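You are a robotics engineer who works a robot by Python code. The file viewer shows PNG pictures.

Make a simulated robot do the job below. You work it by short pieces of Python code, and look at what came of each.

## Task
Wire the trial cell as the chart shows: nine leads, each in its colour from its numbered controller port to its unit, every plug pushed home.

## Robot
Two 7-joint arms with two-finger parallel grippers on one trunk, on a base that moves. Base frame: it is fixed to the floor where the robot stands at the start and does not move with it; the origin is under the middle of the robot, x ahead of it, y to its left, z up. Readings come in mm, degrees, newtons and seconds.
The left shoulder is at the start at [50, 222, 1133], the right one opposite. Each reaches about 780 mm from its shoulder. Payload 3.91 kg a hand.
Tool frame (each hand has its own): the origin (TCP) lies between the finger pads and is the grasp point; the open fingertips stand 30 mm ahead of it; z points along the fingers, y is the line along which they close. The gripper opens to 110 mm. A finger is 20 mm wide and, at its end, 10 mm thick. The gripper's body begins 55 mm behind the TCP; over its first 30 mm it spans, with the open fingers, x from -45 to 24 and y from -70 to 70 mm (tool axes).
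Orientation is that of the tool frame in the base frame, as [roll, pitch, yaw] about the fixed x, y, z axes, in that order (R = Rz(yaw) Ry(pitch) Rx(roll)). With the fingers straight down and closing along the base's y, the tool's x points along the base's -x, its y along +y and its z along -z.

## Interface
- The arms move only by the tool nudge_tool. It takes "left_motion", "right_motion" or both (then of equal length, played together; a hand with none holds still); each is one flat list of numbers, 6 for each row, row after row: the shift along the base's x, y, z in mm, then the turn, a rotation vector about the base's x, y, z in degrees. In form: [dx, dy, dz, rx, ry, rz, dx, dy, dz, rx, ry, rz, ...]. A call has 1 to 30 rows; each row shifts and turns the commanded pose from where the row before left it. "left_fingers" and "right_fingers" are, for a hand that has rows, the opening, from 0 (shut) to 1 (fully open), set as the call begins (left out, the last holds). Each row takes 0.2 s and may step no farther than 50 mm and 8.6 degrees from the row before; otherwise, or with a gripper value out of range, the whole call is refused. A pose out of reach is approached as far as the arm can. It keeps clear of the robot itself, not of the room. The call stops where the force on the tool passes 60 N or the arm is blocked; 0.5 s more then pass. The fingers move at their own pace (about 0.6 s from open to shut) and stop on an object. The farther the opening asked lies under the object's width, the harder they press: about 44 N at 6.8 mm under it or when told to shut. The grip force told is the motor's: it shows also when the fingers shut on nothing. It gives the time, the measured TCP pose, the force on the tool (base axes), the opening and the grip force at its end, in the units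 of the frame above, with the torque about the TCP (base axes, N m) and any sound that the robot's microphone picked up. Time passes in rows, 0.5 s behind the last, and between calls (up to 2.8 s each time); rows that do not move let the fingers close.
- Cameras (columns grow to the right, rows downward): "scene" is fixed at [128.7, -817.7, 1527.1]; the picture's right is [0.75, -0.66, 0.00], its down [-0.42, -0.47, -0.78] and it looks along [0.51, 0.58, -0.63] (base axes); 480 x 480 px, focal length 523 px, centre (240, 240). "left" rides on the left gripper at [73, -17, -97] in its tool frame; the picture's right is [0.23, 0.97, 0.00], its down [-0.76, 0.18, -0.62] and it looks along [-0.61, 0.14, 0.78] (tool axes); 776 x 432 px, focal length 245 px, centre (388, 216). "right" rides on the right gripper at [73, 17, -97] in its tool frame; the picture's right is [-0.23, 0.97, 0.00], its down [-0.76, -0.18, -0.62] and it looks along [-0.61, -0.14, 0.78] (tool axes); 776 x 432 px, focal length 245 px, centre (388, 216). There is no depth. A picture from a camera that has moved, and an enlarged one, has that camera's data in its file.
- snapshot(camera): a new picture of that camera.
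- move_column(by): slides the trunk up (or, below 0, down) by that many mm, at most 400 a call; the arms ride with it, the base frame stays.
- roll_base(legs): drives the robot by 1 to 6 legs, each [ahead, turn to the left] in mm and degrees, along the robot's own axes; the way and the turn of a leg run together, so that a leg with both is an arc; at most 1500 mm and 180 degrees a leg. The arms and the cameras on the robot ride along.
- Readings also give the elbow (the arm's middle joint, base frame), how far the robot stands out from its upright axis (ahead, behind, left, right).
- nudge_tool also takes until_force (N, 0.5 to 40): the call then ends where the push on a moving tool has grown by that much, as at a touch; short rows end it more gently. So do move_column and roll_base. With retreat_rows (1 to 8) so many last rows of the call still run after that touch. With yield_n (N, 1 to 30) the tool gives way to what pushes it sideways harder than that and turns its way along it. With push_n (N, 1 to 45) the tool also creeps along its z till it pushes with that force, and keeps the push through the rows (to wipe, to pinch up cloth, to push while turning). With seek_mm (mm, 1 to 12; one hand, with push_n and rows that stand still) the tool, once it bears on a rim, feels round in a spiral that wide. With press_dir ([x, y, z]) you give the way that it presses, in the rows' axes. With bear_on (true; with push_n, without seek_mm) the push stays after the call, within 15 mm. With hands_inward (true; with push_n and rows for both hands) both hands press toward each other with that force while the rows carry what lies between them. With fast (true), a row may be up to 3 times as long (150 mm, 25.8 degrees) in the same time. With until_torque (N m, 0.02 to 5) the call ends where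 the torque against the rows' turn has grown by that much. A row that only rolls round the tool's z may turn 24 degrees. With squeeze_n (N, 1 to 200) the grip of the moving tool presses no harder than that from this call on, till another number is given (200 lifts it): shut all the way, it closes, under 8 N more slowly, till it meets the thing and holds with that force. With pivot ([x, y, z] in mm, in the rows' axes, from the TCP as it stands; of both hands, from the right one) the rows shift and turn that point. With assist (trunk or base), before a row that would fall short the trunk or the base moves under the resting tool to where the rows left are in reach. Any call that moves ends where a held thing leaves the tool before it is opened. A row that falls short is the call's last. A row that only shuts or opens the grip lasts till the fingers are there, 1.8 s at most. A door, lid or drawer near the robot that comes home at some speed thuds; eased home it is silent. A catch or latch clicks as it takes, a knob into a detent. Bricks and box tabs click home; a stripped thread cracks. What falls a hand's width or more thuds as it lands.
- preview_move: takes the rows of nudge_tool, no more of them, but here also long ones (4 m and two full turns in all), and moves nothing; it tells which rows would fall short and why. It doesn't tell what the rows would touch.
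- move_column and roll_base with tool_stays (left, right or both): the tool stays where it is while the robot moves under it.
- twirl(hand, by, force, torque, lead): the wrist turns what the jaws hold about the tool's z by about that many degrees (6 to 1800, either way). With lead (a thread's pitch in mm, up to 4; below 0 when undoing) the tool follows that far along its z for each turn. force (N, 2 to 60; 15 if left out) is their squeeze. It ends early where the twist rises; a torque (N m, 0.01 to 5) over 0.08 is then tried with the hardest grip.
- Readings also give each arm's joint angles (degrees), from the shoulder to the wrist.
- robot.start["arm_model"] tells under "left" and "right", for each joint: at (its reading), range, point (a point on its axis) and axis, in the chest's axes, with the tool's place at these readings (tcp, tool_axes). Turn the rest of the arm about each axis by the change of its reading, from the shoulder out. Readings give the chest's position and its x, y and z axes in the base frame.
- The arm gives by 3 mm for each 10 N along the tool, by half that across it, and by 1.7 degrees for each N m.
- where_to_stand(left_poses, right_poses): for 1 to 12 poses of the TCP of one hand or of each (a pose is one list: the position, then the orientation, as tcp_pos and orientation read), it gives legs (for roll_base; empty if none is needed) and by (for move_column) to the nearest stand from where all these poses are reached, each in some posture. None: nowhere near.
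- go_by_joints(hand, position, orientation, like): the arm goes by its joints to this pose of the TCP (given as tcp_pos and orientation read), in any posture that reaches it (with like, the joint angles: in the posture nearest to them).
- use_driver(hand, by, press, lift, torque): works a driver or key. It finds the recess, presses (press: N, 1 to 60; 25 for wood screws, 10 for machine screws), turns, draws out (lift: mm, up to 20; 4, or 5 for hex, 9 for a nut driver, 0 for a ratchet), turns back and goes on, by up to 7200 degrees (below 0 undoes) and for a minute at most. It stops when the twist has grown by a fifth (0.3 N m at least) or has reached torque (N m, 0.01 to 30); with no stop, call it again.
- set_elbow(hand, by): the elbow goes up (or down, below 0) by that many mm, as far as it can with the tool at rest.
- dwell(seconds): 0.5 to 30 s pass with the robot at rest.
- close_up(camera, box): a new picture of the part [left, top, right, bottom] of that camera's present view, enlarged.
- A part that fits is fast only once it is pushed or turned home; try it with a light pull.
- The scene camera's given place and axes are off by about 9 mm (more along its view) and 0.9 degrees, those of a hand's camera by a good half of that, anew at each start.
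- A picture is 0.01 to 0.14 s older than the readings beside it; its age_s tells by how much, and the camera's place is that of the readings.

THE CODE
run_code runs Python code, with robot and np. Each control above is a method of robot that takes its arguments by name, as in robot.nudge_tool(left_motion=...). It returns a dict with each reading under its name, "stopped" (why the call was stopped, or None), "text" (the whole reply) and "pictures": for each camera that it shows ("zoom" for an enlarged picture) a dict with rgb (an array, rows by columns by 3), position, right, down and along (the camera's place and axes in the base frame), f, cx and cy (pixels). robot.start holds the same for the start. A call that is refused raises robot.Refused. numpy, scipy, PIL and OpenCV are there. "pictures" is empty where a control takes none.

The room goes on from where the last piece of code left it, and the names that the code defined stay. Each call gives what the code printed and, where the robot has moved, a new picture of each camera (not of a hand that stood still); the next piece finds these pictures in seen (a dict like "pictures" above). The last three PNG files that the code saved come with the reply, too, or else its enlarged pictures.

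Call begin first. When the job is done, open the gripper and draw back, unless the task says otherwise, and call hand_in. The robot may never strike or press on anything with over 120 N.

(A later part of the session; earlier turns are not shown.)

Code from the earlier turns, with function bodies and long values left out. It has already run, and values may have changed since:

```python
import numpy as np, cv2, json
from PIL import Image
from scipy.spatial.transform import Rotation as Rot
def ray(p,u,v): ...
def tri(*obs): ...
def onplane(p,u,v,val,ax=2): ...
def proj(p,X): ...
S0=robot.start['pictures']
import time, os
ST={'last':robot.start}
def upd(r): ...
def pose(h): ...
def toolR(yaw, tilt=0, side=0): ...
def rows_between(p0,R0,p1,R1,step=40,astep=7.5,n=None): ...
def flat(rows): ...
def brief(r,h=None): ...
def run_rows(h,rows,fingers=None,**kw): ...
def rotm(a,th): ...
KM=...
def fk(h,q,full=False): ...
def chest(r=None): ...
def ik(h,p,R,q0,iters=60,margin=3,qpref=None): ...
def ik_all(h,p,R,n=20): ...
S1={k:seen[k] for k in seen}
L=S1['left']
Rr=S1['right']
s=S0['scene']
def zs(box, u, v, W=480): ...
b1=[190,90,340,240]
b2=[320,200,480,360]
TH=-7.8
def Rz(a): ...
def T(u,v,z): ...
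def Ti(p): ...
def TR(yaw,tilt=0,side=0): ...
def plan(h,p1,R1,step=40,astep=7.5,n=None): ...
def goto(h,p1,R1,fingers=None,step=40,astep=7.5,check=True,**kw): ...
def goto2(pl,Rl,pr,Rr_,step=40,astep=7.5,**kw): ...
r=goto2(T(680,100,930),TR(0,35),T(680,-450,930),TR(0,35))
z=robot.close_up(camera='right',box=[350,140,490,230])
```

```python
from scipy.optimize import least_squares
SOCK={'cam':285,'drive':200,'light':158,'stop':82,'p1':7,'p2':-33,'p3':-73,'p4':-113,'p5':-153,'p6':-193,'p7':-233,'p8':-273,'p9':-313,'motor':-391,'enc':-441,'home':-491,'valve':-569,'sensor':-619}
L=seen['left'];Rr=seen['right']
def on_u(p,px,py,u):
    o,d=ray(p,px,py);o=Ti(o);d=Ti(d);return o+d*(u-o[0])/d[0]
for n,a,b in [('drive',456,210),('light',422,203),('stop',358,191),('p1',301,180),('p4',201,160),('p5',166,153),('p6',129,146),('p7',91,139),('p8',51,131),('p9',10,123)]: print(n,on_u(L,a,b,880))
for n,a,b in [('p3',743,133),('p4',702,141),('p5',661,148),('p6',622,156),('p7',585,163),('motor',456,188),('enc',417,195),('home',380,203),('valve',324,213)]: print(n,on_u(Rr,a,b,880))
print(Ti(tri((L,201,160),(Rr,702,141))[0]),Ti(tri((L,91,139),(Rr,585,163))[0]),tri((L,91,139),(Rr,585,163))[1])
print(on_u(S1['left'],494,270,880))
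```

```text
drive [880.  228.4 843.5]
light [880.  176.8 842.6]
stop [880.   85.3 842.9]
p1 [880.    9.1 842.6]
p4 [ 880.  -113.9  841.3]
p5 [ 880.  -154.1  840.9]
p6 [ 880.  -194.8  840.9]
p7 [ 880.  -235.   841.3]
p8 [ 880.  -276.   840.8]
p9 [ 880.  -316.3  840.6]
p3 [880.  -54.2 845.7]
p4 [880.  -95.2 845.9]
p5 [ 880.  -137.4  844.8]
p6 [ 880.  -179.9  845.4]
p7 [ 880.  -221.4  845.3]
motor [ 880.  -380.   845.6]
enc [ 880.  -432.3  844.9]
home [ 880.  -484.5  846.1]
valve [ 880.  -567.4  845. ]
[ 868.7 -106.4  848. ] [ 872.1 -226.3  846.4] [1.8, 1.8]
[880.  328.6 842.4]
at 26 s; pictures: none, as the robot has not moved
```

```python
SP={n:T(872,v,845) for n,v in {'cam':320,'drive':224,'light':173,'stop':84,'p1':12,'p2':-27,'p3':-67,'p4':-107,'p5':-147,'p6':-187,'p7':-227,'p8':-267,'p9':-307,'motor':-382,'enc':-433,'home':-485,'valve':-565,'sensor':-615}.items()}
CAL={h:np.zeros(6) for h in('left','right','scene')}
def corr(p,h,cal=None):
    c=CAL[h] if cal is None else cal
    M=np.array([p['right'],p['down'],p['along']]).T
    U,_,Vt=np.linalg.svd(M);M=U@Vt
    M2=M@Rot.from_rotvec(c[3:],degrees=True).as_matrix()
    q=dict(p);q['position']=np.array(p['position'])+M@c[:3];q['right'],q['down'],q['along']=M2.T
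    return q
def projN(p,X):
    d=np.asarray(X,float)-p['position'];z=d@p['along']
    return np.stack([p['cx']+p['f']*(d@p['right'])/z,p['cy']+p['f']*(d@p['down'])/z],-1)
def rectify(p,c,a,b,w,h,res):
    xs=(np.arange(int(w/res))+.5)*res-w/2;ys=(np.arange(int(h/res))+.5)*res-h/2
    X=c+xs[None,:,None]*a+ys[:,None,None]*b
    uv=(projN(p,X)-0.5).astype(np.float32)
    back=((X-p['position'])@p['along'])<=0
    uv[back]=-1000
    return cv2.remap(np.ascontiguousarray(p['rgb']),uv[...,0],uv[...,1],cv2.INTER_LINEAR)
def zoom_at(h,X,rad,snap=None):
    snap=snap or robot.snapshot(camera=h)['pictures'][h]
    p=corr(snap,h);uv=proj(p,X);z=(X-p['position'])@p['along']
    H,W=snap['rgb'].shape[:2]
    if z<20 or not(3<uv[0]<W-3 and 3<uv[1]<H-3): return None
    rr=max(rad*p['f']*np.linalg.norm(X-p['position'])/z**2,H/12)
    hw=min(rr*W/H,W/2);hh=min(rr,H/2)
    cx=np.clip(uv[0],hw,W-hw);cy=np.clip(uv[1],hh,H-hh)
    return robot.close_up(camera=h,box=[int(cx-hw),int(cy-hh),int(cx+hw),int(cy+hh)])['pictures']['zoom']
def find_socket(zp,h,X,search=14):
    p=corr(zp,h);res=0.15;W=2*(search+12)
    a=T(0,-1,0);b=np.array([0,0,-1.])
    im=rectify(p,X,a,b,W,W,res);g=cv2.GaussianBlur(im.astype(np.float32).mean(2),(0,0),1)
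    best=None
    n=int(9/res);yy,xx=np.mgrid[-n:n+1,-n:n+1];rr=np.hypot(xx,yy)*res
    for rad in (3.2,3.8,4.4,5,5.6):
        t=np.where(rr<rad,0,1).astype(np.float32);m=(rr<8.5).astype(np.float32)
        s=cv2.matchTemplate(g,t,cv2.TM_CCOEFF_NORMED,mask=m);s[~np.isfinite(s)]=0;s[s>1.01]=0
        _,mx,_,loc=cv2.minMaxLoc(s)
        if best is None or mx>best[0]: best=(mx,loc[0]+n,loc[1]+n,rad)
    mx,cx,cy,rad=best
    if mx<0.8: return None,im
    # edge refine
    ang=np.linspace(0,2*np.pi,72,endpoint=False);rs=np.arange((rad-1.6)/res,(rad+1.6)/res,0.25)
    pr=cv2.remap(g,(cx+np.outer(np.cos(ang),rs)).astype(np.float32),(cy+np.outer(np.sin(ang),rs)).astype(np.float32),cv2.INTER_LINEAR)
    k=np.argmax(np.gradient(cv2.GaussianBlur(pr,(7,1),0),axis=1),1);e=np.c_[cx+np.cos(ang)*rs[k],cy+np.sin(ang)*rs[k]]
    f=least_squares(lambda q:np.hypot(e[:,0]-q[0],e[:,1]-q[1])-q[2],[cx,cy,rad/res],loss='soft_l1')
    cx,cy,r_=f.x;rms=np.sqrt(np.mean(f.fun**2))*res
    cv2.circle(im,(int(round(cx)),int(round(cy))),int(r_),(255,0,0),1)
    if rms>0.35: return None,im
    Xf=X+((cx+.5)*res-W/2)*a+((cy+.5)*res-W/2)*b
    return dict(X=Xf,uv=proj(p,Xf),r=r_*res,rms=rms,score=mx),im
OBS=[]
def observe(h,names=None,search=14,save=None):
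    snap=robot.snapshot(camera=h)['pictures'][h];ims=[];out={}
    for n in (names or SP):
        X=SP[n]
        if h!='scene' and np.linalg.norm(X-snap['position'])>520: continue
        zp=zoom_at(h,X,30,snap)
        if zp is None: continue
        f,im=find_socket(zp,h,X,search)
        if f is None: continue
        OBS.append(dict(h=h,n=n,p={k:v for k,v in zp.items() if k!='rgb'},uv=f['uv'],r=f['r'],view=ST['last']['clock']))
        out[n]=f;ims.append(cv2.resize(im,(160,160)))
    print(h,{n:(np.round(Ti(f['X']-SP[n])[1:],1).tolist(),round(2*f['r'],1)) for n,f in out.items()})
    if save and ims: Image.fromarray(np.hstack(ims)).save(save)
    return out
t=time.time()
observe('left',save='a.png');observe('right',save='b.png');observe('scene',save='c.png')
print(time.time()-t)
```

```text
left {'drive': ([2.1, 2.2], np.float64(10.0)), 'light': ([3.0, 1.8], np.float64(9.9)), 'stop': ([2.0, 1.2], np.float64(7.0)), 'p1': ([-0.7, 0.6], np.float64(7.0)), 'p4': ([-0.9, -0.3], np.float64(9.9)), 'p5': ([-0.4, -0.5], np.float64(7.0)), 'p6': ([0.0, -0.8], np.float64(7.0)), 'p7': ([0.5, -1.1], np.float64(9.8)), 'p8': ([1.1, -1.4], np.float64(7.0)), 'p9': ([1.7, -1.7], np.float64(6.9))}
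right {'p3': ([3.7, 3.6], np.float64(10.1)), 'p4': ([2.7, 3.6], np.float64(10.1)), 'p5': ([1.7, 3.7], np.float64(7.2)), 'p6': ([1.0, 3.7], np.float64(7.2)), 'p7': ([0.3, 3.7], np.float64(10.1)), 'motor': ([0.3, 3.6], np.float64(10.0)), 'enc': ([0.9, 3.7], np.float64(7.1)), 'home': ([2.7, 3.7], np.float64(7.1)), 'valve': ([0.5, 3.6], np.float64(9.9))}
scene {'p2': ([14.2, 2.2], np.float64(6.8)), 'p3': ([14.3, 2.8], np.float64(9.8)), 'p4': ([14.2, 3.3], np.float64(9.8)), 'p5': ([14.3, 3.8], np.float64(9.8)), 'p6': ([14.2, 4.5], np.float64(7.0)), 'p7': ([14.3, 5.1], np.float64(6.9)), 'p8': ([14.4, 5.6], np.float64(9.8)), 'p9': ([14.5, 6.1], np.float64(6.9))}
53.09295201301575
at 26 s; pictures: a.png, b.png, c.png
```

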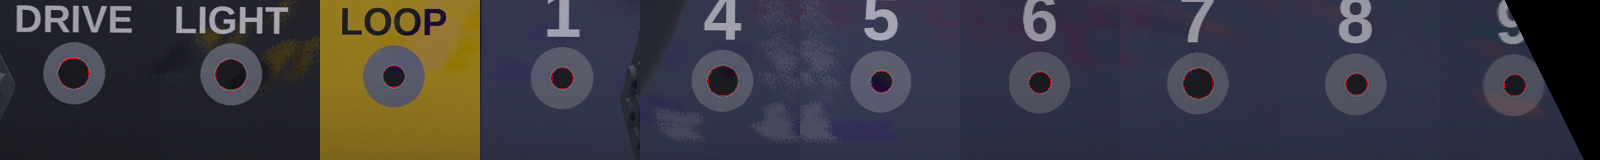

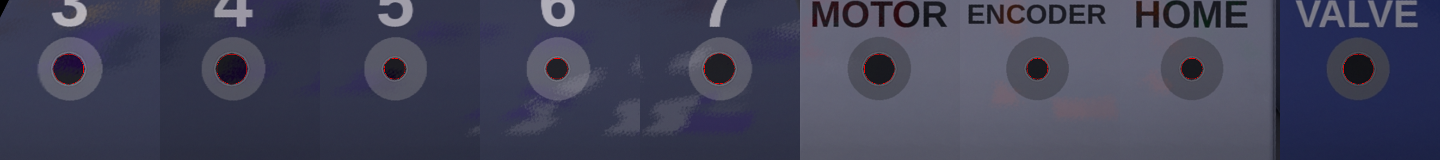

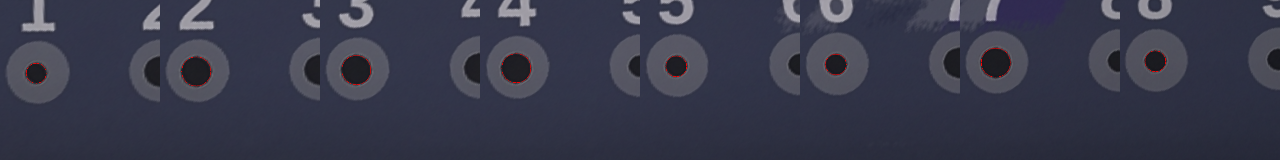

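```python
for o in OBS:
    if o['h']=='scene': o['n']='p%d'%(int(o['n'][1])-1)
views=[((750,230,900,10,30,0),(750,-560,900,-10,30,0)),
       ((740,150,980,-30,15,0),(740,-480,980,30,15,0)),
       ((740,30,900,25,35,0),(740,-330,900,-25,35,0)),
       ((760,-90,890,0,45,15),(760,-420,890,0,45,-15))]
for a,b in views:
    r=goto2(T(*a[:3]),TR(*a[3:]),T(*b[:3]),TR(*b[3:]));brief(r)
    observe('left');observe('right')
```

```text
left p [771.1, 126.7, 903.7] o [-179.8, 30.1, -177.5] F [0.3, -0.2, -0.1] w 110.0 g 0.2 q [103.7, 63.6, -121.2, 87.8, 75.7, -47.5, 44.0]
  right p [663.2, -660.0, 902.4] o [179.8, 30.3, 162.1] F [-0.1, 0.0, -0.3] w 109.8 g 0.1 q [-61.6, 131.2, 32.1, 88.0, -94.8, 33.7, -128.0]
left {'cam': ([-0.3, 1.7], np.float64(7.1)), 'drive': ([0.6, 1.1], np.float64(9.9)), 'light': ([1.7, 0.8], np.float64(9.9)), 'stop': ([1.2, 0.3], np.float64(7.0)), 'p1': ([-1.2, -0.2], np.float64(7.0))}
right {'motor': ([0.9, 6.0], np.float64(10.0)), 'enc': ([1.7, 6.1], np.float64(7.1)), 'valve': ([1.9, 6.3], np.float64(9.9)), 'sensor': ([2.3, 6.4], np.float64(7.0))}
PREVIEW right hand would fall short: row 5, 6 (row 5: joint 1, 7 at its end (1 is at the shoulder); short by 7.0 mm and 3.0 degrees; another posture of the arm reaches the last pose; with assist the robot looks for a place from which the rows are in reach)
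Traceback (most recent call last):
  File "code15", line 9, in <module>
    r=goto2(T(*a[:3]),TR(*a[3:]),T(*b[:3]),TR(*b[3:]));brief(r)
  File "code11", line 21, in goto2
    print('PREVIEW',t.split('\n')[0]);raise RuntimeError('unreachable')
                                      ^^^^^^^^^^^^^^^^^^^^^^^^^^^^^^^^^
RuntimeError: unreachable
at 27 s; pictures: scene, right, left, 090_zoom.png, 091_zoom.png, 092_zoom.png
```

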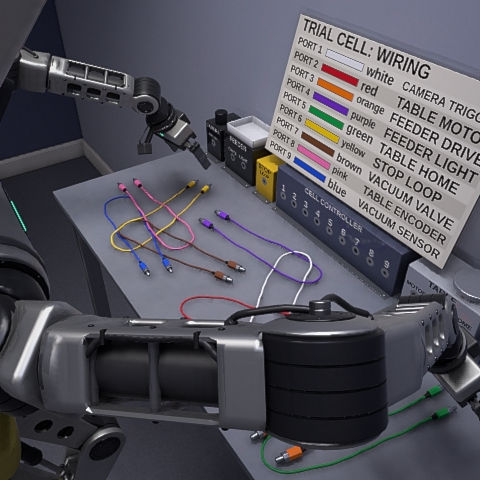

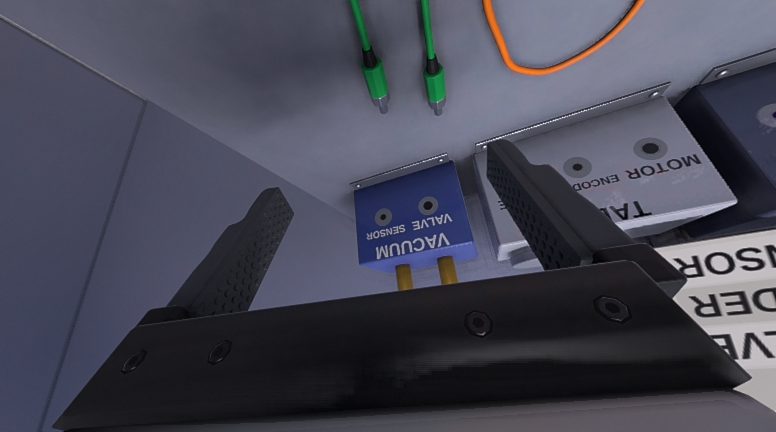

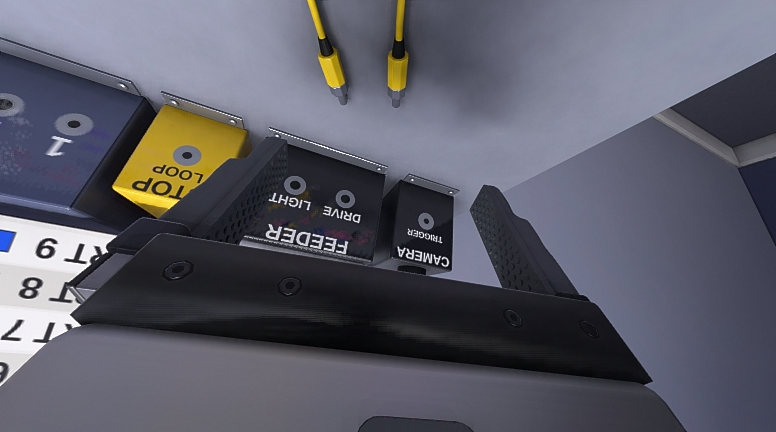

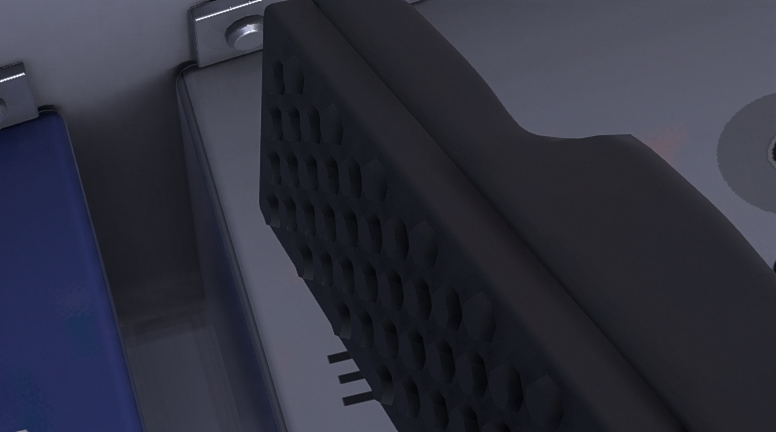

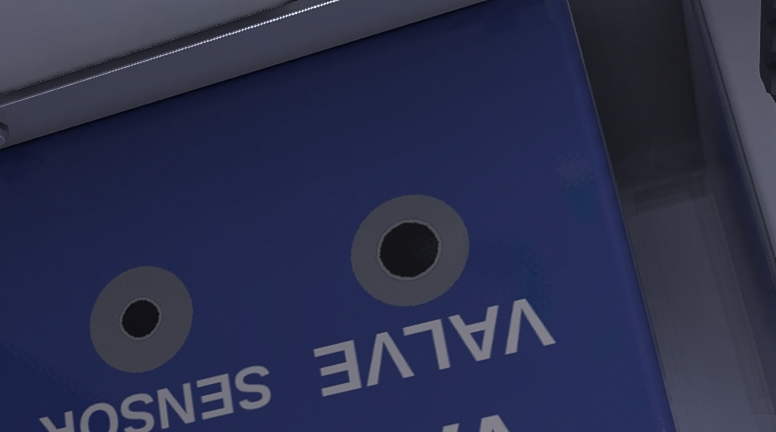

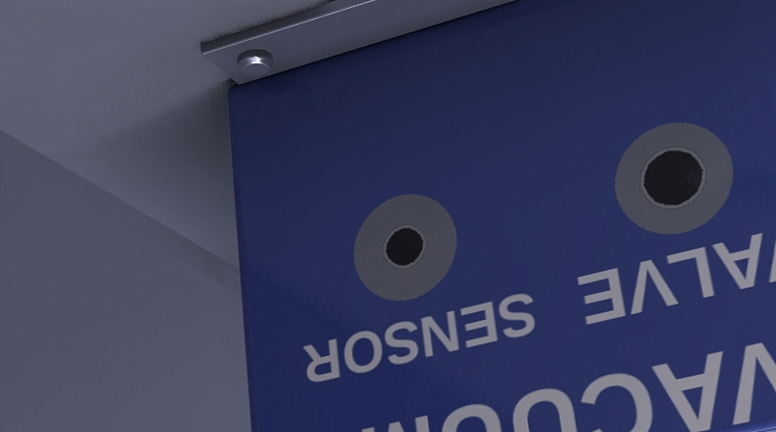

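```python
def to_chest(p,R):
    c,Rc=chest();return Rc.T@(np.array(p)-c),Rc.T@R
def margin(h,q):
    m=KM[h]['rng'];return np.minimum(q-m[:,0],m[:,1]-q)
def sols(h,p,R,n=30):
    pc,Rc_=to_chest(p,R);c,Rc=chest();out=[]
    for q in ik_all(h,pc,Rc_,n):
        _,_,P,A=fk(h,q,True);out.append((q,Ti(Rc@P[3]+c),margin(h,q).min()))
    return sorted(out,key=lambda x:-x[2])
for q,e,m in sols('right',T(850,-400,865),TR(0,35),50): print(q,e,round(m))
print()
for q,e,m in sols('right',T(560,-430,1080),TR(0,20),50): print(q,e,round(m))
```

```text
[ 79.9  29.6 -94.9  63.   62.2 -49.5  44.4] [ 495.  -536.6 1085.3] 52
[ 65.7  27.5 -66.7  63.   46.5 -60.2  35.1] [ 482.4 -528.1 1029. ] 51
[ 58.4  23.5 -50.7  63.   36.9 -65.4  28.5] [ 475.5 -511.4  998.5] 47
[ 58.   23.2 -49.7  63.   36.2 -65.8  28. ] [ 475.1 -510.   996.8] 46
[  84.3   29.  -103.5   63.    67.   -45.9   46.8] [ 498.8 -534.3 1102.6] 44
[ 53.6  18.9 -38.2  63.   28.6 -69.1  22.4] [ 470.6 -491.5  977. ] 42
[ 53.6  18.9 -38.2  63.   28.5 -69.1  22.4] [ 470.6 -491.5  976.9] 42
[  85.2   28.7 -105.3   63.  -111.9   45.1 -132.8] [ 499.6 -533.4 1106.3] 39
[  83.3   29.1 -101.4   63.  -114.1   46.8 -133.8] [ 497.9 -534.9 1098.5] 38
[ 50.9  15.2 -29.8  63.   22.6 -71.1  18. ] [ 467.7 -474.9  964.6] 38
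[ 50.8  15.  -29.5  63.   22.4 -71.1  17.8] [ 467.7 -474.2  964.3] 38
[  74.1   29.5  -83.5   63.  -124.    54.  -139. ] [ 489.9 -536.2 1062.4] 33
[  90.7   26.9 -116.6   63.    74.9  -40.    49.7] [ 504.6 -525.8 1128.5] 30
[  69.8   28.8  -75.2   63.1 -128.7   57.2 -141.7] [ 486.1 -533.5 1045.7] 30
[  91.5   26.5 -118.3   63.    76.   -39.2   50.1] [ 505.3 -524.3 1131.8] 29
[ 46.6   1.7  -5.4  63.    3.5 -74.4   3.1] [ 462.9 -413.6  943.9] 25
[ 47.6 -10.2  14.8  63.  -12.8 -73.4  -9.7] [ 464.  -358.8  950. ] 13
[  52.    16.9  -33.6   63.  -154.7   70.2 -160. ] [ 469.  -482.6  969.9] 9
[ 100.1   20.3 -138.5   63.    90.8  -28.9   52.2] [ 513.5 -498.1 1168.8] 9
[ 50.1 -16.5  26.7  63.  -21.9 -71.3 -16.7] [ 466.8 -330.5  962.9] 6
[ 50.3 -16.9  27.4  63.  157.6  71.1 162.9] [ 467.  -329.   963.8] 6
[ 101.4   18.8 -142.1   63.   -85.9   27.  -128. ] [ 514.8 -491.6 1174.9] 5
[  49.8   13.   -25.5   63.  -160.6   72.  -164.5] [ 466.5 -465.3  959.1] 3
[ 49.2 -14.8  23.3  63.  160.7  72.  165.3] [ 465.9 -338.2  958.6] 3
[ 52.1 -19.8  33.7  63.  153.1  69.7 159.5] [ 469.  -316.2  972.7] 3
[ 102.    18.  -144.    63.   -84.    25.9 -128.3] [ 515.4 -488.2 1177.8] 3

[-35.9 116.6  57.3 128.3 100.8 -79.5  58.7] [ 323.9 -662.4 1247.9] 16
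[ -36.6  116.5   58.1  128.3  -79.3   79.9 -121.2] [ 324.7 -662.8 1246.4] 16
[ -14.6  128.8   30.5  128.3  -69.9   63.1 -126.1] [ 294.4 -629.  1317.7] 16
[ -16.6  126.8   33.4  128.3  -71.4   65.4 -125.2] [ 298.2 -635.3 1308.3] 16
[-17.9 125.6  35.1 128.3 107.8 -66.8  55.3] [ 300.4 -638.7 1302.7] 16
[-16.2 127.1  32.8 128.3 108.9 -65.   54.6] [ 297.4 -634.1 1310.1] 16
[ -28.3  119.4   48.3  128.3  -76.9   75.1 -122.3] [ 315.3 -655.8 1267.6] 16
[ 149.7   61.5 -129.4  128.3  102.4  -76.3   58. ] [ 317.7 -657.9 1262.1] 16
[ 144.    63.4 -122.6  128.3  100.8  -79.6   58.7] [ 324.1 -662.5 1247.6] 16
[ 124.5   66.7 -100.3  128.3   96.6  -88.5   60.1] [ 342.1 -669.7 1208.2] 16
[ 139.8   64.5 -117.6  128.3  -80.3   81.8 -120.9] [ 328.4 -664.9 1238.2] 16
[116.6  67.  -91.4 128.3  95.1 -91.8  60.4] [ 348.7 -670.5 1194. ] 16
[ 130.3   66.1 -106.8  128.4  -82.3   86.2 -120.2] [ 337.1 -668.5 1218.9] 16
[ -11.1  133.    25.4  128.3  -66.6   58.5 -128.2] [ 287.2 -614.9 1335.9] 14
[  93.9   65.1  -65.6  128.3  -89.1  101.4 -119.1] [ 369.3 -667.  1151.9] 14
[  87.6   63.6  -58.4  128.3   89.4 -104.6   60.9] [ 376.  -664.  1138.3] 10
[ -56.2  113.3   80.6  128.3  -83.5   88.9 -119.9] [ 342.8 -669.8 1206.8] 10
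[ -6.8 141.   17.9 128.3 120.1 -50.6  46.9] [ 276.3 -585.5 1365.2] 6
[  78.7   60.5  -47.8  128.3  -93.   109.9 -119.2] [ 387.4 -656.9 1116. ] 5
[ -5.7 143.8  15.7 128.3 122.9 -48.   44.8] [ 273.2 -574.2 1374.3] 3
[  75.9   59.1  -44.3  128.4  -94.   112.  -119.4] [ 391.7 -653.4 1107.6] 3
[  -5.7  144.    15.7  128.3  -57.    47.9 -135.3] [ 273.1 -573.5 1374.8] 3
[  -5.7  144.    15.7  128.3  -57.    47.9 -135.3] [ 273.1 -573.5 1374.8] 3
[ -5.6 144.   15.6 128.3 123.  -47.9  44.7] [ 273.  -573.5 1374.8] 3
at 27 s; pictures: none, as the robot has not moved
```

```python
r=goto('right',T(560,-500,1100),TR(0,10));brief(r,'right')
r=upd(robot.go_by_joints(hand='right',position=list(T(580,-480,1100)),orientation=list(Rot.from_matrix(TR(0,15)).as_euler('xyz',degrees=True)),like=[116,66,-91,120,95,-92,60]))
print(r['text'])
```

```text
right p [486.5, -571.4, 1099.5] o [-179.6, 10.2, 172.3] F [0.0, -0.4, 1.1] w 109.8 g 0.1 q [-17.4, 116.8, 35.6, 116.4, -66.7, 84.1, -141.8]
clock: 34.0
left_tcp_pos: [771.0, 126.4, 903.7]
left_orientation: [-179.8, 30.0, -177.3]
left_force: [0.6, 0.2, 0.8]
left_moment: [0.04, 0.0, 0.0]
left_gripper_width: 110.0
left_finger_force: 0.1
left_joint angles: [101.6, 63.7, -119.5, 87.6, 74.6, -47.4, 44.4]
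left_elbow: [432.4, 242.2, 1158.1]
right_tcp_pos: [509.6, -554.4, 1098.6]
right_orientation: [179.8, 15.1, 172.4]
right_force: [-0.6, 0.2, 0.0]
right_moment: [0.02, 0.02, -0.06]
right_gripper_width: 109.8
right_finger_force: 0.1
right_joint angles: [109.5, 69.7, -82.5, 117.3, 96.9, -99.2, 47.2]
right_elbow: [250.6, -713.8, 1181.8]
trunk travel left (down, up): [-376.0, 107.0]
robot x, y, heading: [161.5, -201.0, -8.8]
stands out: [587.0, 293.0, 546.0, 559.0]
chest position: [161.5, -202.6, 1138.5]
chest axes: [[0.988, -0.1547, 0.0], [0.1547, 0.988, 0.0001], [0.0, -0.0001, 1.0]]
at 34 s; pictures: scene, right
```

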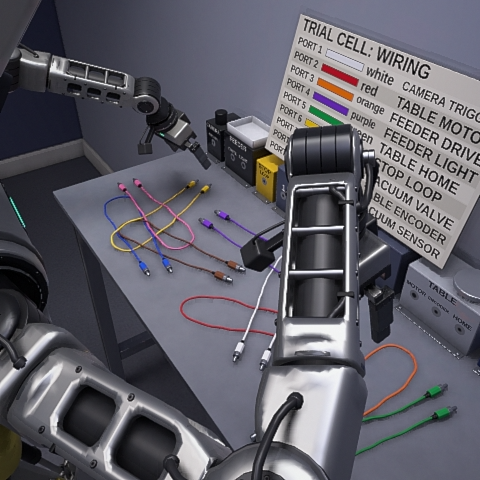

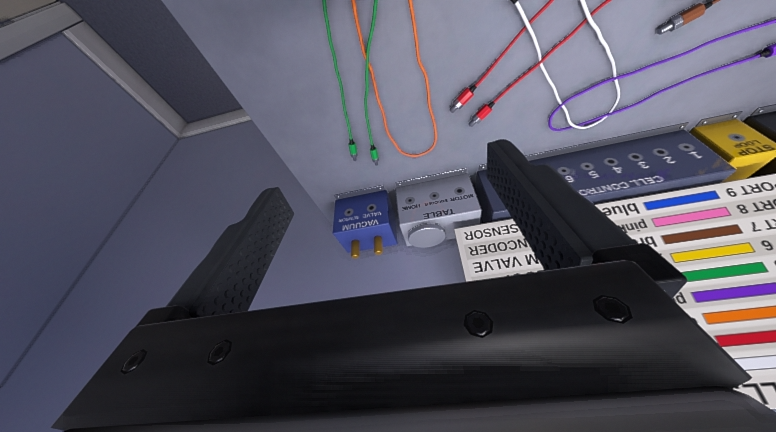

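```python
views=[((740,150,980,-30,15,0),(740,-480,980,30,15,0)),
       ((740,30,900,25,35,0),(740,-330,900,-25,35,0)),
       ((760,-90,890,0,45,15),(760,-420,890,0,45,-15)),
       ((790,120,890,0,35,-20),(780,-220,890,0,35,20)),
       ((800,-50,880,0,35,0),(800,-520,880,0,35,0))]
for a,b in views:
    r=goto2(T(*a[:3]),TR(*a[3:]),T(*b[:3]),TR(*b[3:]));brief(r)
    observe('left');observe('right',save='b.png')
def bundle(hs=('left','right','scene')):
    names=list(SP);obs=[o for o in OBS if o['h'] in hs]
    x0=np.r_[np.concatenate([CAL[h] for h in hs]),np.concatenate([SP[n] for n in names])]
    def res(x,full=False):
        out=[]
        for o in obs:
            i=hs.index(o['h']);p=corr(o['p'],o['h'],x[6*i:6*i+6]);j=6*len(hs)+3*names.index(o['n']);X=x[j:j+3]
            oo,d=ray(p,*o['uv']);e=(X-oo)-d*((X-oo)@d)
            out.append([e@p['right'],e@p['down']])
        out=np.array(out)
        if full: return out
        pri=np.concatenate([x[6*i:6*i+6]/np.array([5,5,5,.6,.6,.6])*0.4 for i in range(len(hs))])
        return np.r_[out.ravel(),pri,(x[6*len(hs):]-x0[6*len(hs):])*0.005]
    f=least_squares(res,x0,loss='soft_l1',f_scale=0.7)
    for i,h in enumerate(hs): CAL[h]=f.x[6*i:6*i+6]
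    for j,n in enumerate(names): SP[n]=f.x[6*len(hs)+3*j:][:3]
    e=res(f.x,True)
    print('rms',np.sqrt((e**2).mean()),'max',np.abs(e).max())
    for k in sorted(set((o['h'],o['view']) for o in obs)):
        m=[i for i,o in enumerate(obs) if (o['h'],o['view'])==k];print(k,len(m),np.round(e[m].mean(0),2),np.round(e[m].std(0),2))
    with np.printoptions(precision=2):
        print(CAL)
        for n in names: print(n,Ti(SP[n]),sum(o['n']==n for o in obs))
bundle()
```

```text
left p [757.2, 47.6, 976.3] o [-179.7, 15.2, 141.9] F [0.5, 0.3, -0.4] w 110.0 g 0.1 q [105.5, 54.7, -109.9, 79.1, 102.3, -69.7, -7.4]
  right p [667.4, -577.5, 983.2] o [-179.8, 15.1, -157.9] F [0.5, 0.7, 0.2] w 109.8 g 0.1 q [92.0, 50.8, -88.1, 79.7, 91.1, -78.7, -2.0]
left {'cam': ([0.8, 4.5], np.float64(7.0)), 'drive': ([2.4, 4.3], np.float64(9.8)), 'light': ([3.8, 4.2], np.float64(9.8)), 'stop': ([3.8, 4.2], np.float64(6.9)), 'p1': ([1.7, 4.0], np.float64(6.9)), 'p2': ([1.3, 3.9], np.float64(9.8)), 'p3': ([1.9, 3.9], np.float64(9.7))}
right {'p8': ([-8.3, 12.3], np.float64(7.0)), 'p9': ([-8.4, 12.6], np.float64(7.0)), 'motor': ([-6.1, 13.1], np.float64(9.8)), 'enc': ([-4.8, 13.6], np.float64(6.9)), 'home': ([-2.1, 14.0], np.float64(6.9)), 'valve': ([-2.6, 14.6], np.float64(9.7)), 'sensor': ([-1.4, 15.0], np.float64(6.9))}
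  left p [734.7, -71.1, 902.6] o [-180.0, 35.1, -162.5] F [0.3, -0.3, 0.2] w 110.0 g 0.1 q [97.9, 37.6, -116.3, 99.4, 55.3, -69.9, 100.3]
  right p [689.1, -424.4, 898.4] o [179.7, 35.1, 146.8] F [0.4, -0.6, 0.7] w 109.8 g 0.1 q [81.7, 28.2, -94.8, 92.9, 46.8, -82.8, 94.6]
left {'drive': ([-2.1, 3.1], np.float64(9.9)), 'light': ([-1.0, 2.7], np.float64(9.9)), 'stop': ([-1.7, 2.1], np.float64(7.0)), 'p1': ([-4.0, 1.5], np.float64(7.0)), 'p3': ([-3.9, 0.9], np.float64(9.8)), 'p4': ([-3.3, 0.6], np.float64(9.8)), 'p5': ([-2.6, 0.3], np.float64(6.9))}
right {'p6': ([4.2, 4.4], np.float64(7.2)), 'p7': ([3.4, 4.3], np.float64(10.1)), 'motor': ([3.5, 4.0], np.float64(10.0)), 'enc': ([4.4, 4.0], np.float64(7.1)), 'home': ([6.5, 3.9], np.float64(7.0)), 'valve': ([5.1, 3.7], np.float64(9.8)), 'sensor': ([5.7, 3.7], np.float64(6.9))}
  left p [740.9, -191.8, 886.7] o [158.9, 43.0, 157.7] F [-1.2, -0.3, -0.2] w 110.0 g 0.2 q [96.9, 17.4, -120.7, 92.4, 44.8, -69.3, 89.4]
  right p [694.0, -517.6, 889.7] o [-158.9, 42.7, -173.0] F [0.2, -0.1, 0.6] w 109.8 g 0.0 q [85.9, 44.6, -105.1, 100.3, 34.0, -64.5, 68.7]
left {'cam': ([3.4, 3.6], np.float64(7.0)), 'drive': ([3.1, 2.9], np.float64(9.9)), 'light': ([3.7, 2.4], np.float64(9.9)), 'stop': ([2.2, 1.7], np.float64(7.0)), 'p1': ([-0.6, 1.1], np.float64(7.0)), 'p2': ([-1.4, 0.8], np.float64(9.9)), 'p3': ([-1.0, 0.5], np.float64(9.9)), 'p4': ([-0.6, 0.1], np.float64(9.8)), 'p5': ([-0.1, -0.1], np.float64(7.0)), 'p8': ([2.2, -1.1], np.float64(6.9)), 'p9': ([3.1, -1.4], np.float64(6.9))}
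right {'p5': ([4.9, 2.8], np.float64(7.3)), 'p6': ([3.5, 2.9], np.float64(7.2)), 'p7': ([2.3, 2.8], np.float64(10.2)), 'motor': ([0.8, 2.8], np.float64(10.1)), 'enc': ([1.2, 2.8], np.float64(7.1)), 'home': ([2.8, 2.8], np.float64(7.1)), 'valve': ([0.6, 2.8], np.float64(9.9)), 'sensor': ([0.7, 2.8], np.float64(7.0))}
  left p [801.7, 10.3, 889.2] o [-156.0, 32.4, -174.6] F [-0.4, 0.2, 0.2] w 110.0 g 0.1 q [94.4, 54.5, -116.0, 80.7, 97.8, -28.8, 30.7]
  right p [744.2, -325.5, 891.4] o [155.9, 32.6, 158.4] F [-0.1, -0.5, 0.2] w 109.8 g 0.1 q [78.3, 23.8, -91.3, 82.7, 53.8, -50.9, 76.2]
left {'light': ([1.5, 1.7], np.float64(9.9)), 'stop': ([1.1, 1.1], np.float64(7.0)), 'p2': ([-1.6, 0.2], np.float64(9.8)), 'p3': ([-0.9, -0.1], np.float64(9.8)), 'p4': ([-0.1, -0.4], np.float64(9.8)), 'p5': ([0.9, -0.6], np.float64(6.9)), 'p6': ([1.9, -0.9], np.float64(6.9))}
right {'stop': ([9.5, 3.7], np.float64(7.3)), 'p1': ([3.2, 3.7], np.float64(7.3)), 'p2': ([0.6, 3.8], np.float64(10.2)), 'p3': ([-0.7, 3.8], np.float64(10.2)), 'p5': ([-2.9, 3.9], np.float64(7.2)), 'p6': ([-3.8, 3.9], np.float64(7.2)), 'p7': ([-4.4, 4.0], np.float64(10.1)), 'p8': ([-4.9, 4.0], np.float64(7.1)), 'p9': ([-5.2, 4.0], np.float64(7.1)), 'valve': ([-0.1, 4.3], np.float64(9.8)), 'sensor': ([1.1, 4.3], np.float64(6.9))}
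  left p [785.9, -153.8, 879.2] o [179.6, 35.1, 172.1] F [-0.4, -0.6, 0.7] w 110.0 g 0.0 q [99.8, 24.3, -124.4, 82.4, 64.9, -46.4, 76.9]
  right p [724.2, -625.2, 878.7] o [179.9, 34.9, 172.3] F [-1.0, -0.8, -1.0] w 109.8 g 0.1 q [82.7, 50.7, -97.3, 76.4, 68.9, -45.6, 34.8]
left {'cam': ([-1.8, 6.2], np.float64(7.0)), 'drive': ([-1.0, 5.2], np.float64(9.9)), 'light': ([0.1, 4.7], np.float64(9.9)), 'p1': ([-2.8, 3.0], np.float64(7.0)), 'p2': ([-3.3, 2.6], np.float64(9.8)), 'p3': ([-2.7, 2.2], np.float64(9.8)), 'p4': ([-2.0, 1.7], np.float64(9.8)), 'p6': ([-0.4, 1.0], np.float64(6.9)), 'p7': ([0.5, 0.5], np.float64(9.7)), 'p8': ([1.5, 0.1], np.float64(6.9))}
right {'p9': ([1.2, 4.9], np.float64(7.2)), 'motor': ([1.8, 4.9], np.float64(10.1)), 'home': ([3.4, 5.0], np.float64(7.1)), 'valve': ([0.9, 5.0], np.float64(10.0))}
rms 0.4459273833246391 max 1.3299738103517356
('left', 25.7) 10 [-0.1 -0. ] [0.4 0.2]
('left', 27.1) 5 [-0.6  0.1] [0.1 0.1]
('left', 35.7) 7 [ 0.3 -0.1] [0.3 0.3]
('left', 37.8) 7 [ 0.3 -0.1] [0.1 0.1]
('left', 39.4) 11 [-0.5  0.2] [0.2 0.2]
('left', 41.3) 7 [-0.1  0.6] [0.3 0.3]
('left', 43.3) 10 [ 0.7 -0.5] [0.3 0.4]
('right', 25.7) 9 [-0.1  0.4] [0.2 0.2]
('right', 27.1) 4 [ 0.5 -0.7] [0.3 0.1]
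('right', 35.7) 7 [-0.2 -0.9] [0.2 0.3]
('right', 37.8) 7 [0.5 0.3] [0.2 0.1]
('right', 39.4) 8 [0.1 0.2] [0.2 0.2]
('right', 41.3) 11 [-0.2 -0.2] [0.2 0.3]
('right', 43.3) 4 [-0.2  0.1] [0.2 0.2]
('scene', 25.7) 8 [-0. -0.] [0.1 0.2]
{'left': array([ 0.34,  0.77,  5.22,  0.05,  0.04, -0.57]), 'right': array([ 2.9 , -4.39, 13.05, -0.26,  0.17,  0.12]), 'scene': array([-4.08, -4.57, 15.13,  0.43, -0.27,  0.12])}
cam [874.67 320.24 845.74] 4
drive [876.01 226.24 845.62] 6
light [876.44 176.06 845.58] 7
stop [876.83  86.57 845.81] 7
p1 [877.71  12.02 845.78] 8
p2 [877.86 -27.85 845.81] 6
p3 [878.25 -67.66 845.66] 8
p4 [ 878.57 -107.37  845.41] 7
p5 [ 879.3  -147.02  845.17] 8
p6 [ 879.5  -187.18  845.08] 8
p7 [ 879.92 -227.08  844.96] 7
p8 [ 880.51 -266.59  845.26] 6
p9 [ 881.19 -306.35  845.04] 5
motor [ 881.91 -379.9   844.07] 6
enc [ 883.14 -430.11  843.6 ] 5
home [ 882.84 -479.79  843.57] 5
valve [ 885.   -562.55  842.87] 7
sensor [ 885.73 -613.1   842.7 ] 5
at 43 s; pictures: scene, right, left, b.png
```

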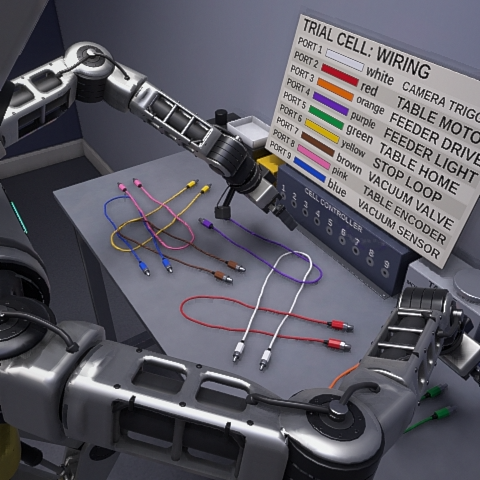

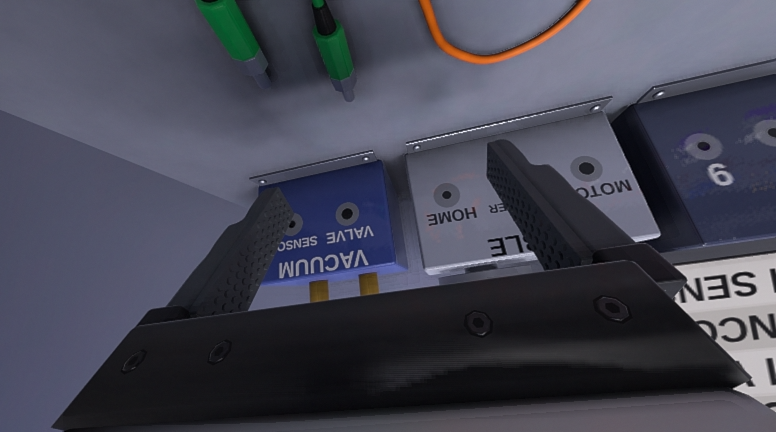

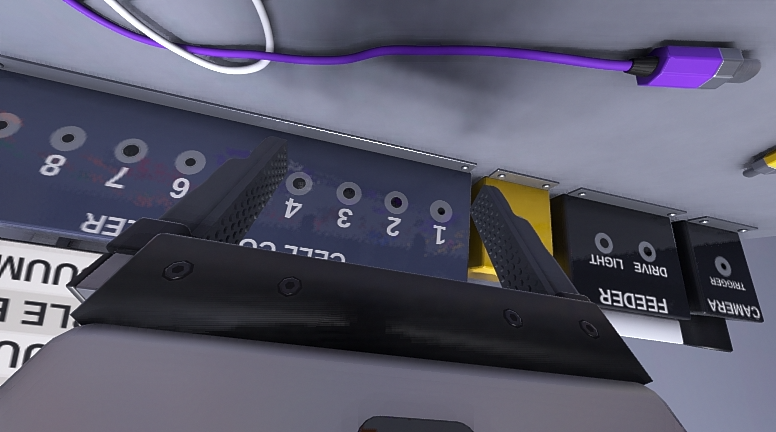

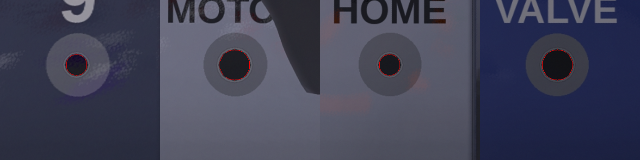

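```python
TH=-7.12
for n in SP: print(n,Ti(SP[n]),end='; ')
print()
r=goto2(T(680,0,1000),TR(0,15),T(680,-430,1000),TR(0,15))
r=goto2(T(600,80,1100),TR(-13,-10),T(600,-400,1100),TR(13,-10));brief(r)
def cam(h):
    return corr(robot.snapshot(camera=h)['pictures'][h],h)
ims=[]
for h in('left','right'):
    p=cam(h);im=p['rgb'].copy();pt,R=pose(h)
    for sy in(-1,1):
        pts=np.array([[-10,sy*55,30],[10,sy*55,30],[10,sy*65,30],[-10,sy*65,30],[-10,sy*55,30],[-10,sy*55,-20],[10,sy*55,-20],[10,sy*55,30]])
        uv=projN(p,pts@R.T+pt)
        cv2.polylines(im,[np.round((uv-.5)*16).astype(np.int32)],False,(255,255,0),1,cv2.LINE_AA,4)
    ims.append(cv2.resize(im[110:290,200:600],None,fx=3,fy=3))
Image.fromarray(np.vstack(ims)).save('a.png')
```

```text
cam [878.4 309.8 845.7]; drive [878.6 215.8 845.6]; light [878.5 165.6 845.6]; stop [877.8  76.2 845.8]; p1 [877.8   1.6 845.8]; p2 [877.5 -38.3 845.8]; p3 [877.4 -78.1 845.7]; p4 [ 877.2 -117.8  845.4]; p5 [ 877.5 -157.4  845.2]; p6 [ 877.2 -197.6  845.1]; p7 [ 877.2 -237.5  845. ]; p8 [ 877.3 -277.   845.3]; p9 [ 877.5 -316.8  845. ]; motor [ 877.3 -390.3  844.1]; enc [ 878.  -440.6  843.6]; home [ 877.1 -490.2  843.6]; valve [ 878.3 -573.   842.9]; sensor [ 878.4 -623.6  842.7]; 
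  left p [603.5, 7.8, 1100.7] o [-179.7, -9.9, 160.1] F [0.4, -0.8, -0.2] w 110.0 g 0.1 q [130.3, 51.3, -115.2, 96.7, 120.1, -103.1, 30.9]
  right p [544.5, -468.7, 1099.8] o [179.9, -9.9, -174.1] F [0.2, 1.1, -0.7] w 109.8 g 0.2 q [113.5, 42.3, -93.3, 93.5, 114.8, -109.0, 39.5]
at 46 s; pictures: scene, right, left, a.png
```

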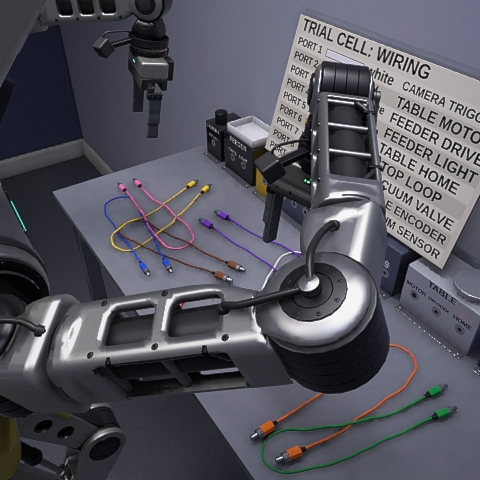

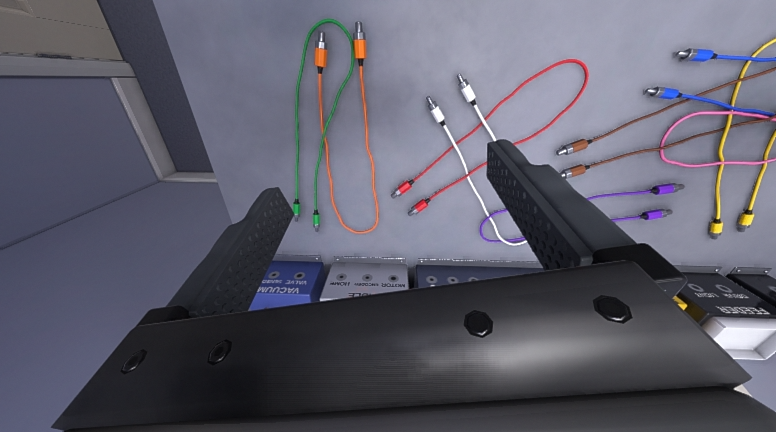

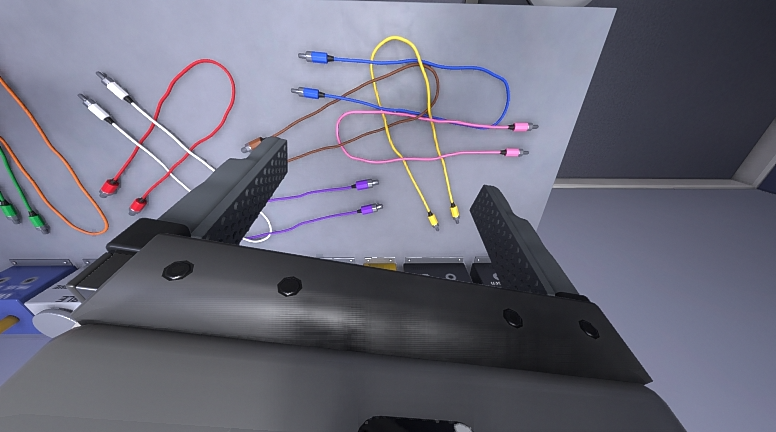

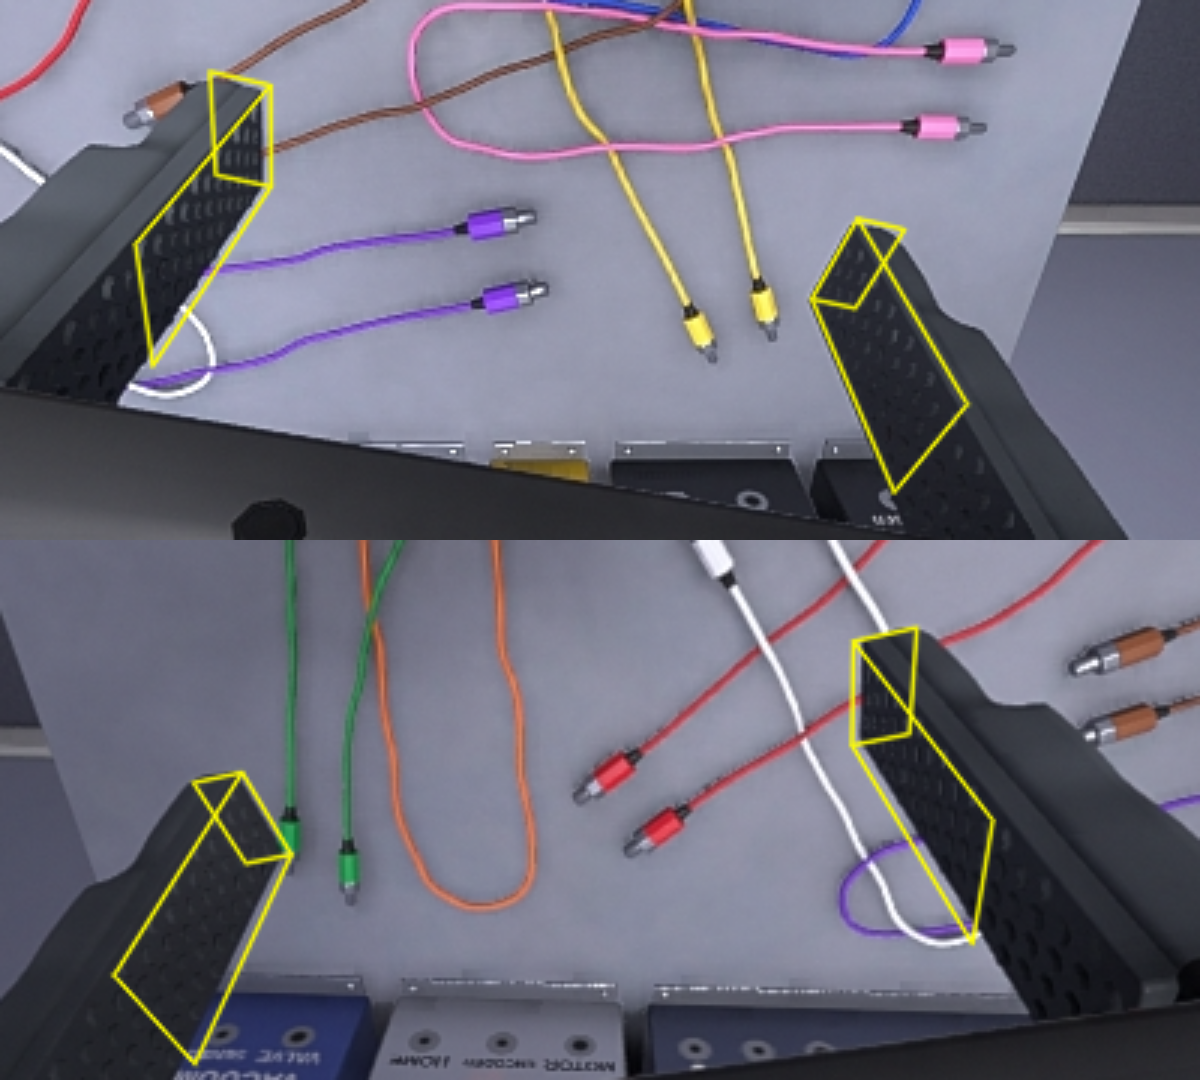

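```python
ZT=785.
def hand_mask(h,p):
    # mask of own gripper in picture p (calibrated)
    H,W=p['rgb'].shape[:2];m=np.full((H,W),255,np.uint8);pt,R=pose(h);w=ST['last'][h+'_gripper_width']/2
    boxes=[[(-12,12),(s*(w-2),s*(w+11)),(5,32)] for s in(1,-1)]+[[(-14,14),(s*(w-2),s*(w+20)),(-60,10)] for s in(1,-1)]+[[(-16,18),(s*(w-5),s*(w+28)),(-60,-38)] for s in(1,-1)]+[[(-45,27),(-72,72),(-90,-52)]]
    for b in boxes:
        pts=np.array([[x,y,z] for x in b[0] for y in b[1] for z in b[2]])@R.T+pt
        uv=np.clip(projN(p,pts),-20000,20000);cv2.fillConvexPoly(m,cv2.convexHull(uv.astype(np.int32)),0)
    return m
def tiles(h,nx=3,rows=((0,144),(130,274))):
    out=[]
    for y0,y1 in rows:
        for i in range(nx):
            p=corr(robot.close_up(camera=h,box=[i*258,y0,i*258+260,y1])['pictures']['zoom'],h);p['mask']=hand_mask(h,p);out.append(p)
    return out
def grid(im,u1,v1,res,step=50):
    H,W=im.shape[:2];ov=im.copy()
    for u in np.arange(np.floor(u1/step)*step,u1-H*res,-step):
        y=int((u1-u)/res);cv2.line(ov,(0,y),(W,y),(0,255,255),1)
    for v in np.arange(np.floor(v1/step)*step,v1-W*res,-step):
        x=int((v1-v)/res);cv2.line(ov,(x,0),(x,H),(0,255,255),1)
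    im=cv2.addWeighted(im,0.8,ov,0.2,0)
    for u in np.arange(np.floor(u1/step)*step,u1-H*res,-step): cv2.putText(im,'%d'%u,(1,int((u1-u)/res)+4),0,0.42,(255,255,0),1,cv2.LINE_AA)
    for v in np.arange(np.floor(v1/step)*step,v1-W*res,-step): cv2.putText(im,'%d'%v,(int((v1-v)/res)-16,H-4),0,0.42,(255,255,0),1,cv2.LINE_AA)
    return im
def mosaic(ps,u0=430,u1=900,v0=-720,v1=440,z=None,res=0.7,step=50,g=True):
    z=ZT+4 if z is None else z
    c=T((u0+u1)/2,(v0+v1)/2,z);a=T(0,-1,0);b=T(-1,0,0);W=v1-v0;H=u1-u0
    xs=(np.arange(int(W/res))+.5)*res-W/2;ys=(np.arange(int(H/res))+.5)*res-H/2
    X=c+xs[None,:,None]*a+ys[:,None,None]*b
    best=np.full(X.shape[:2],1e9);out=np.zeros(X.shape,np.uint8)
    for p in ps:
        im=rectify(p,c,a,b,W,H,res);q=dict(p);q['rgb']=p.get('mask',np.full(p['rgb'].shape[:2],255,np.uint8))
        m=rectify(q,c,a,b,W,H,res)>250
        d=np.linalg.norm(X-p['position'],axis=2)+p.get('pen',0);s=m&(d<best);out[s]=im[s];best[s]=d[s]
    return grid(out,u1,v1,res,step) if g else out
PS=tiles('left')+tiles('right')
Image.fromarray(mosaic(PS)).save('a.png')
```

```text
at 46 s; pictures: a.png
```

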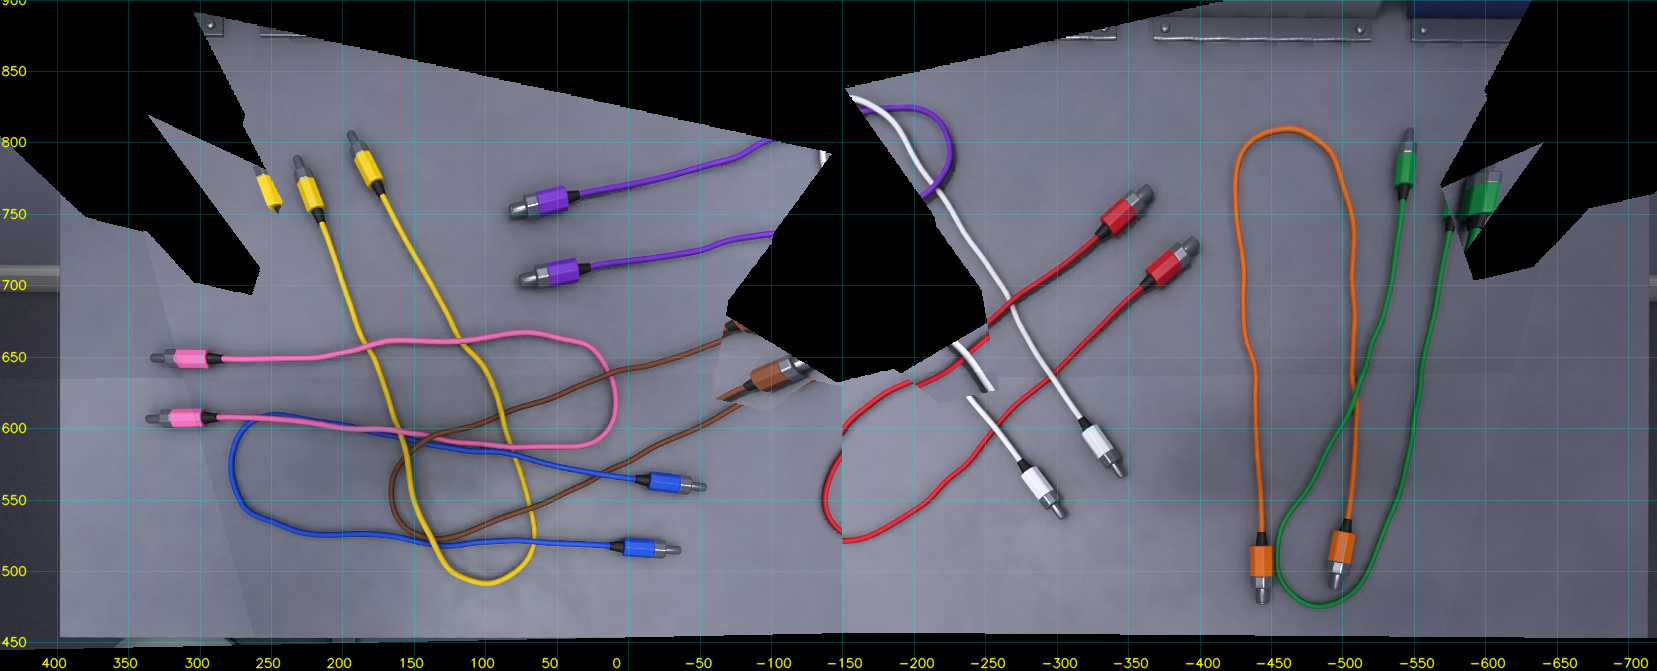

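```python
L=corr(seen['left'],'left');Rr=corr(seen['right'],'right')
for n,a,b in [('yel',(433.5,220),(716,229)),('yel2',(455,211),(746,219)),('pur',(363,185),(660,189)),('wh',(97,107),(437,115)),('red',(111,187),(405,187)),('blue',(318,57),(704,55))]:
    X,e=tri((L,*a),(Rr,*b));print(n,Ti(X),e)
r=goto2(T(690,-40,1120),TR(-13,-10),T(690,-500,1120),TR(13,-10));brief(r)
PS2=tiles('left')+tiles('right')
ZT=795.
Image.fromarray(mosaic(PS+PS2)).save('a.png')
```

```text
yel [774.1 178.8 806.9] [1.8, 1.8]
yel2 [754.3 216.9 806.4] [0.9, 0.9]
pur [703.2  48.5 803.3] [0.3, 0.3]
wh [ 586.4 -331.7  805.2] [3.3, 3.3]
red [ 706.  -375.   805.1] [1.2, 1.2]
blue [517.2  -4.2 813.1] [0.4, 0.4]
  left p [679.7, -126.1, 1116.4] o [179.7, -10.2, 159.8] F [-0.9, -0.2, -0.3] w 110.0 g 0.0 q [120.1, 21.1, -110.4, 63.9, 123.2, -104.2, 28.3]
  right p [626.9, -581.2, 1119.9] o [179.7, -10.1, -174.2] F [0.7, 0.4, -0.1] w 109.8 g 0.0 q [117.6, 34.6, -107.8, 56.3, 110.9, -111.2, 5.8]
at 47 s; pictures: scene, right, left, a.png
```

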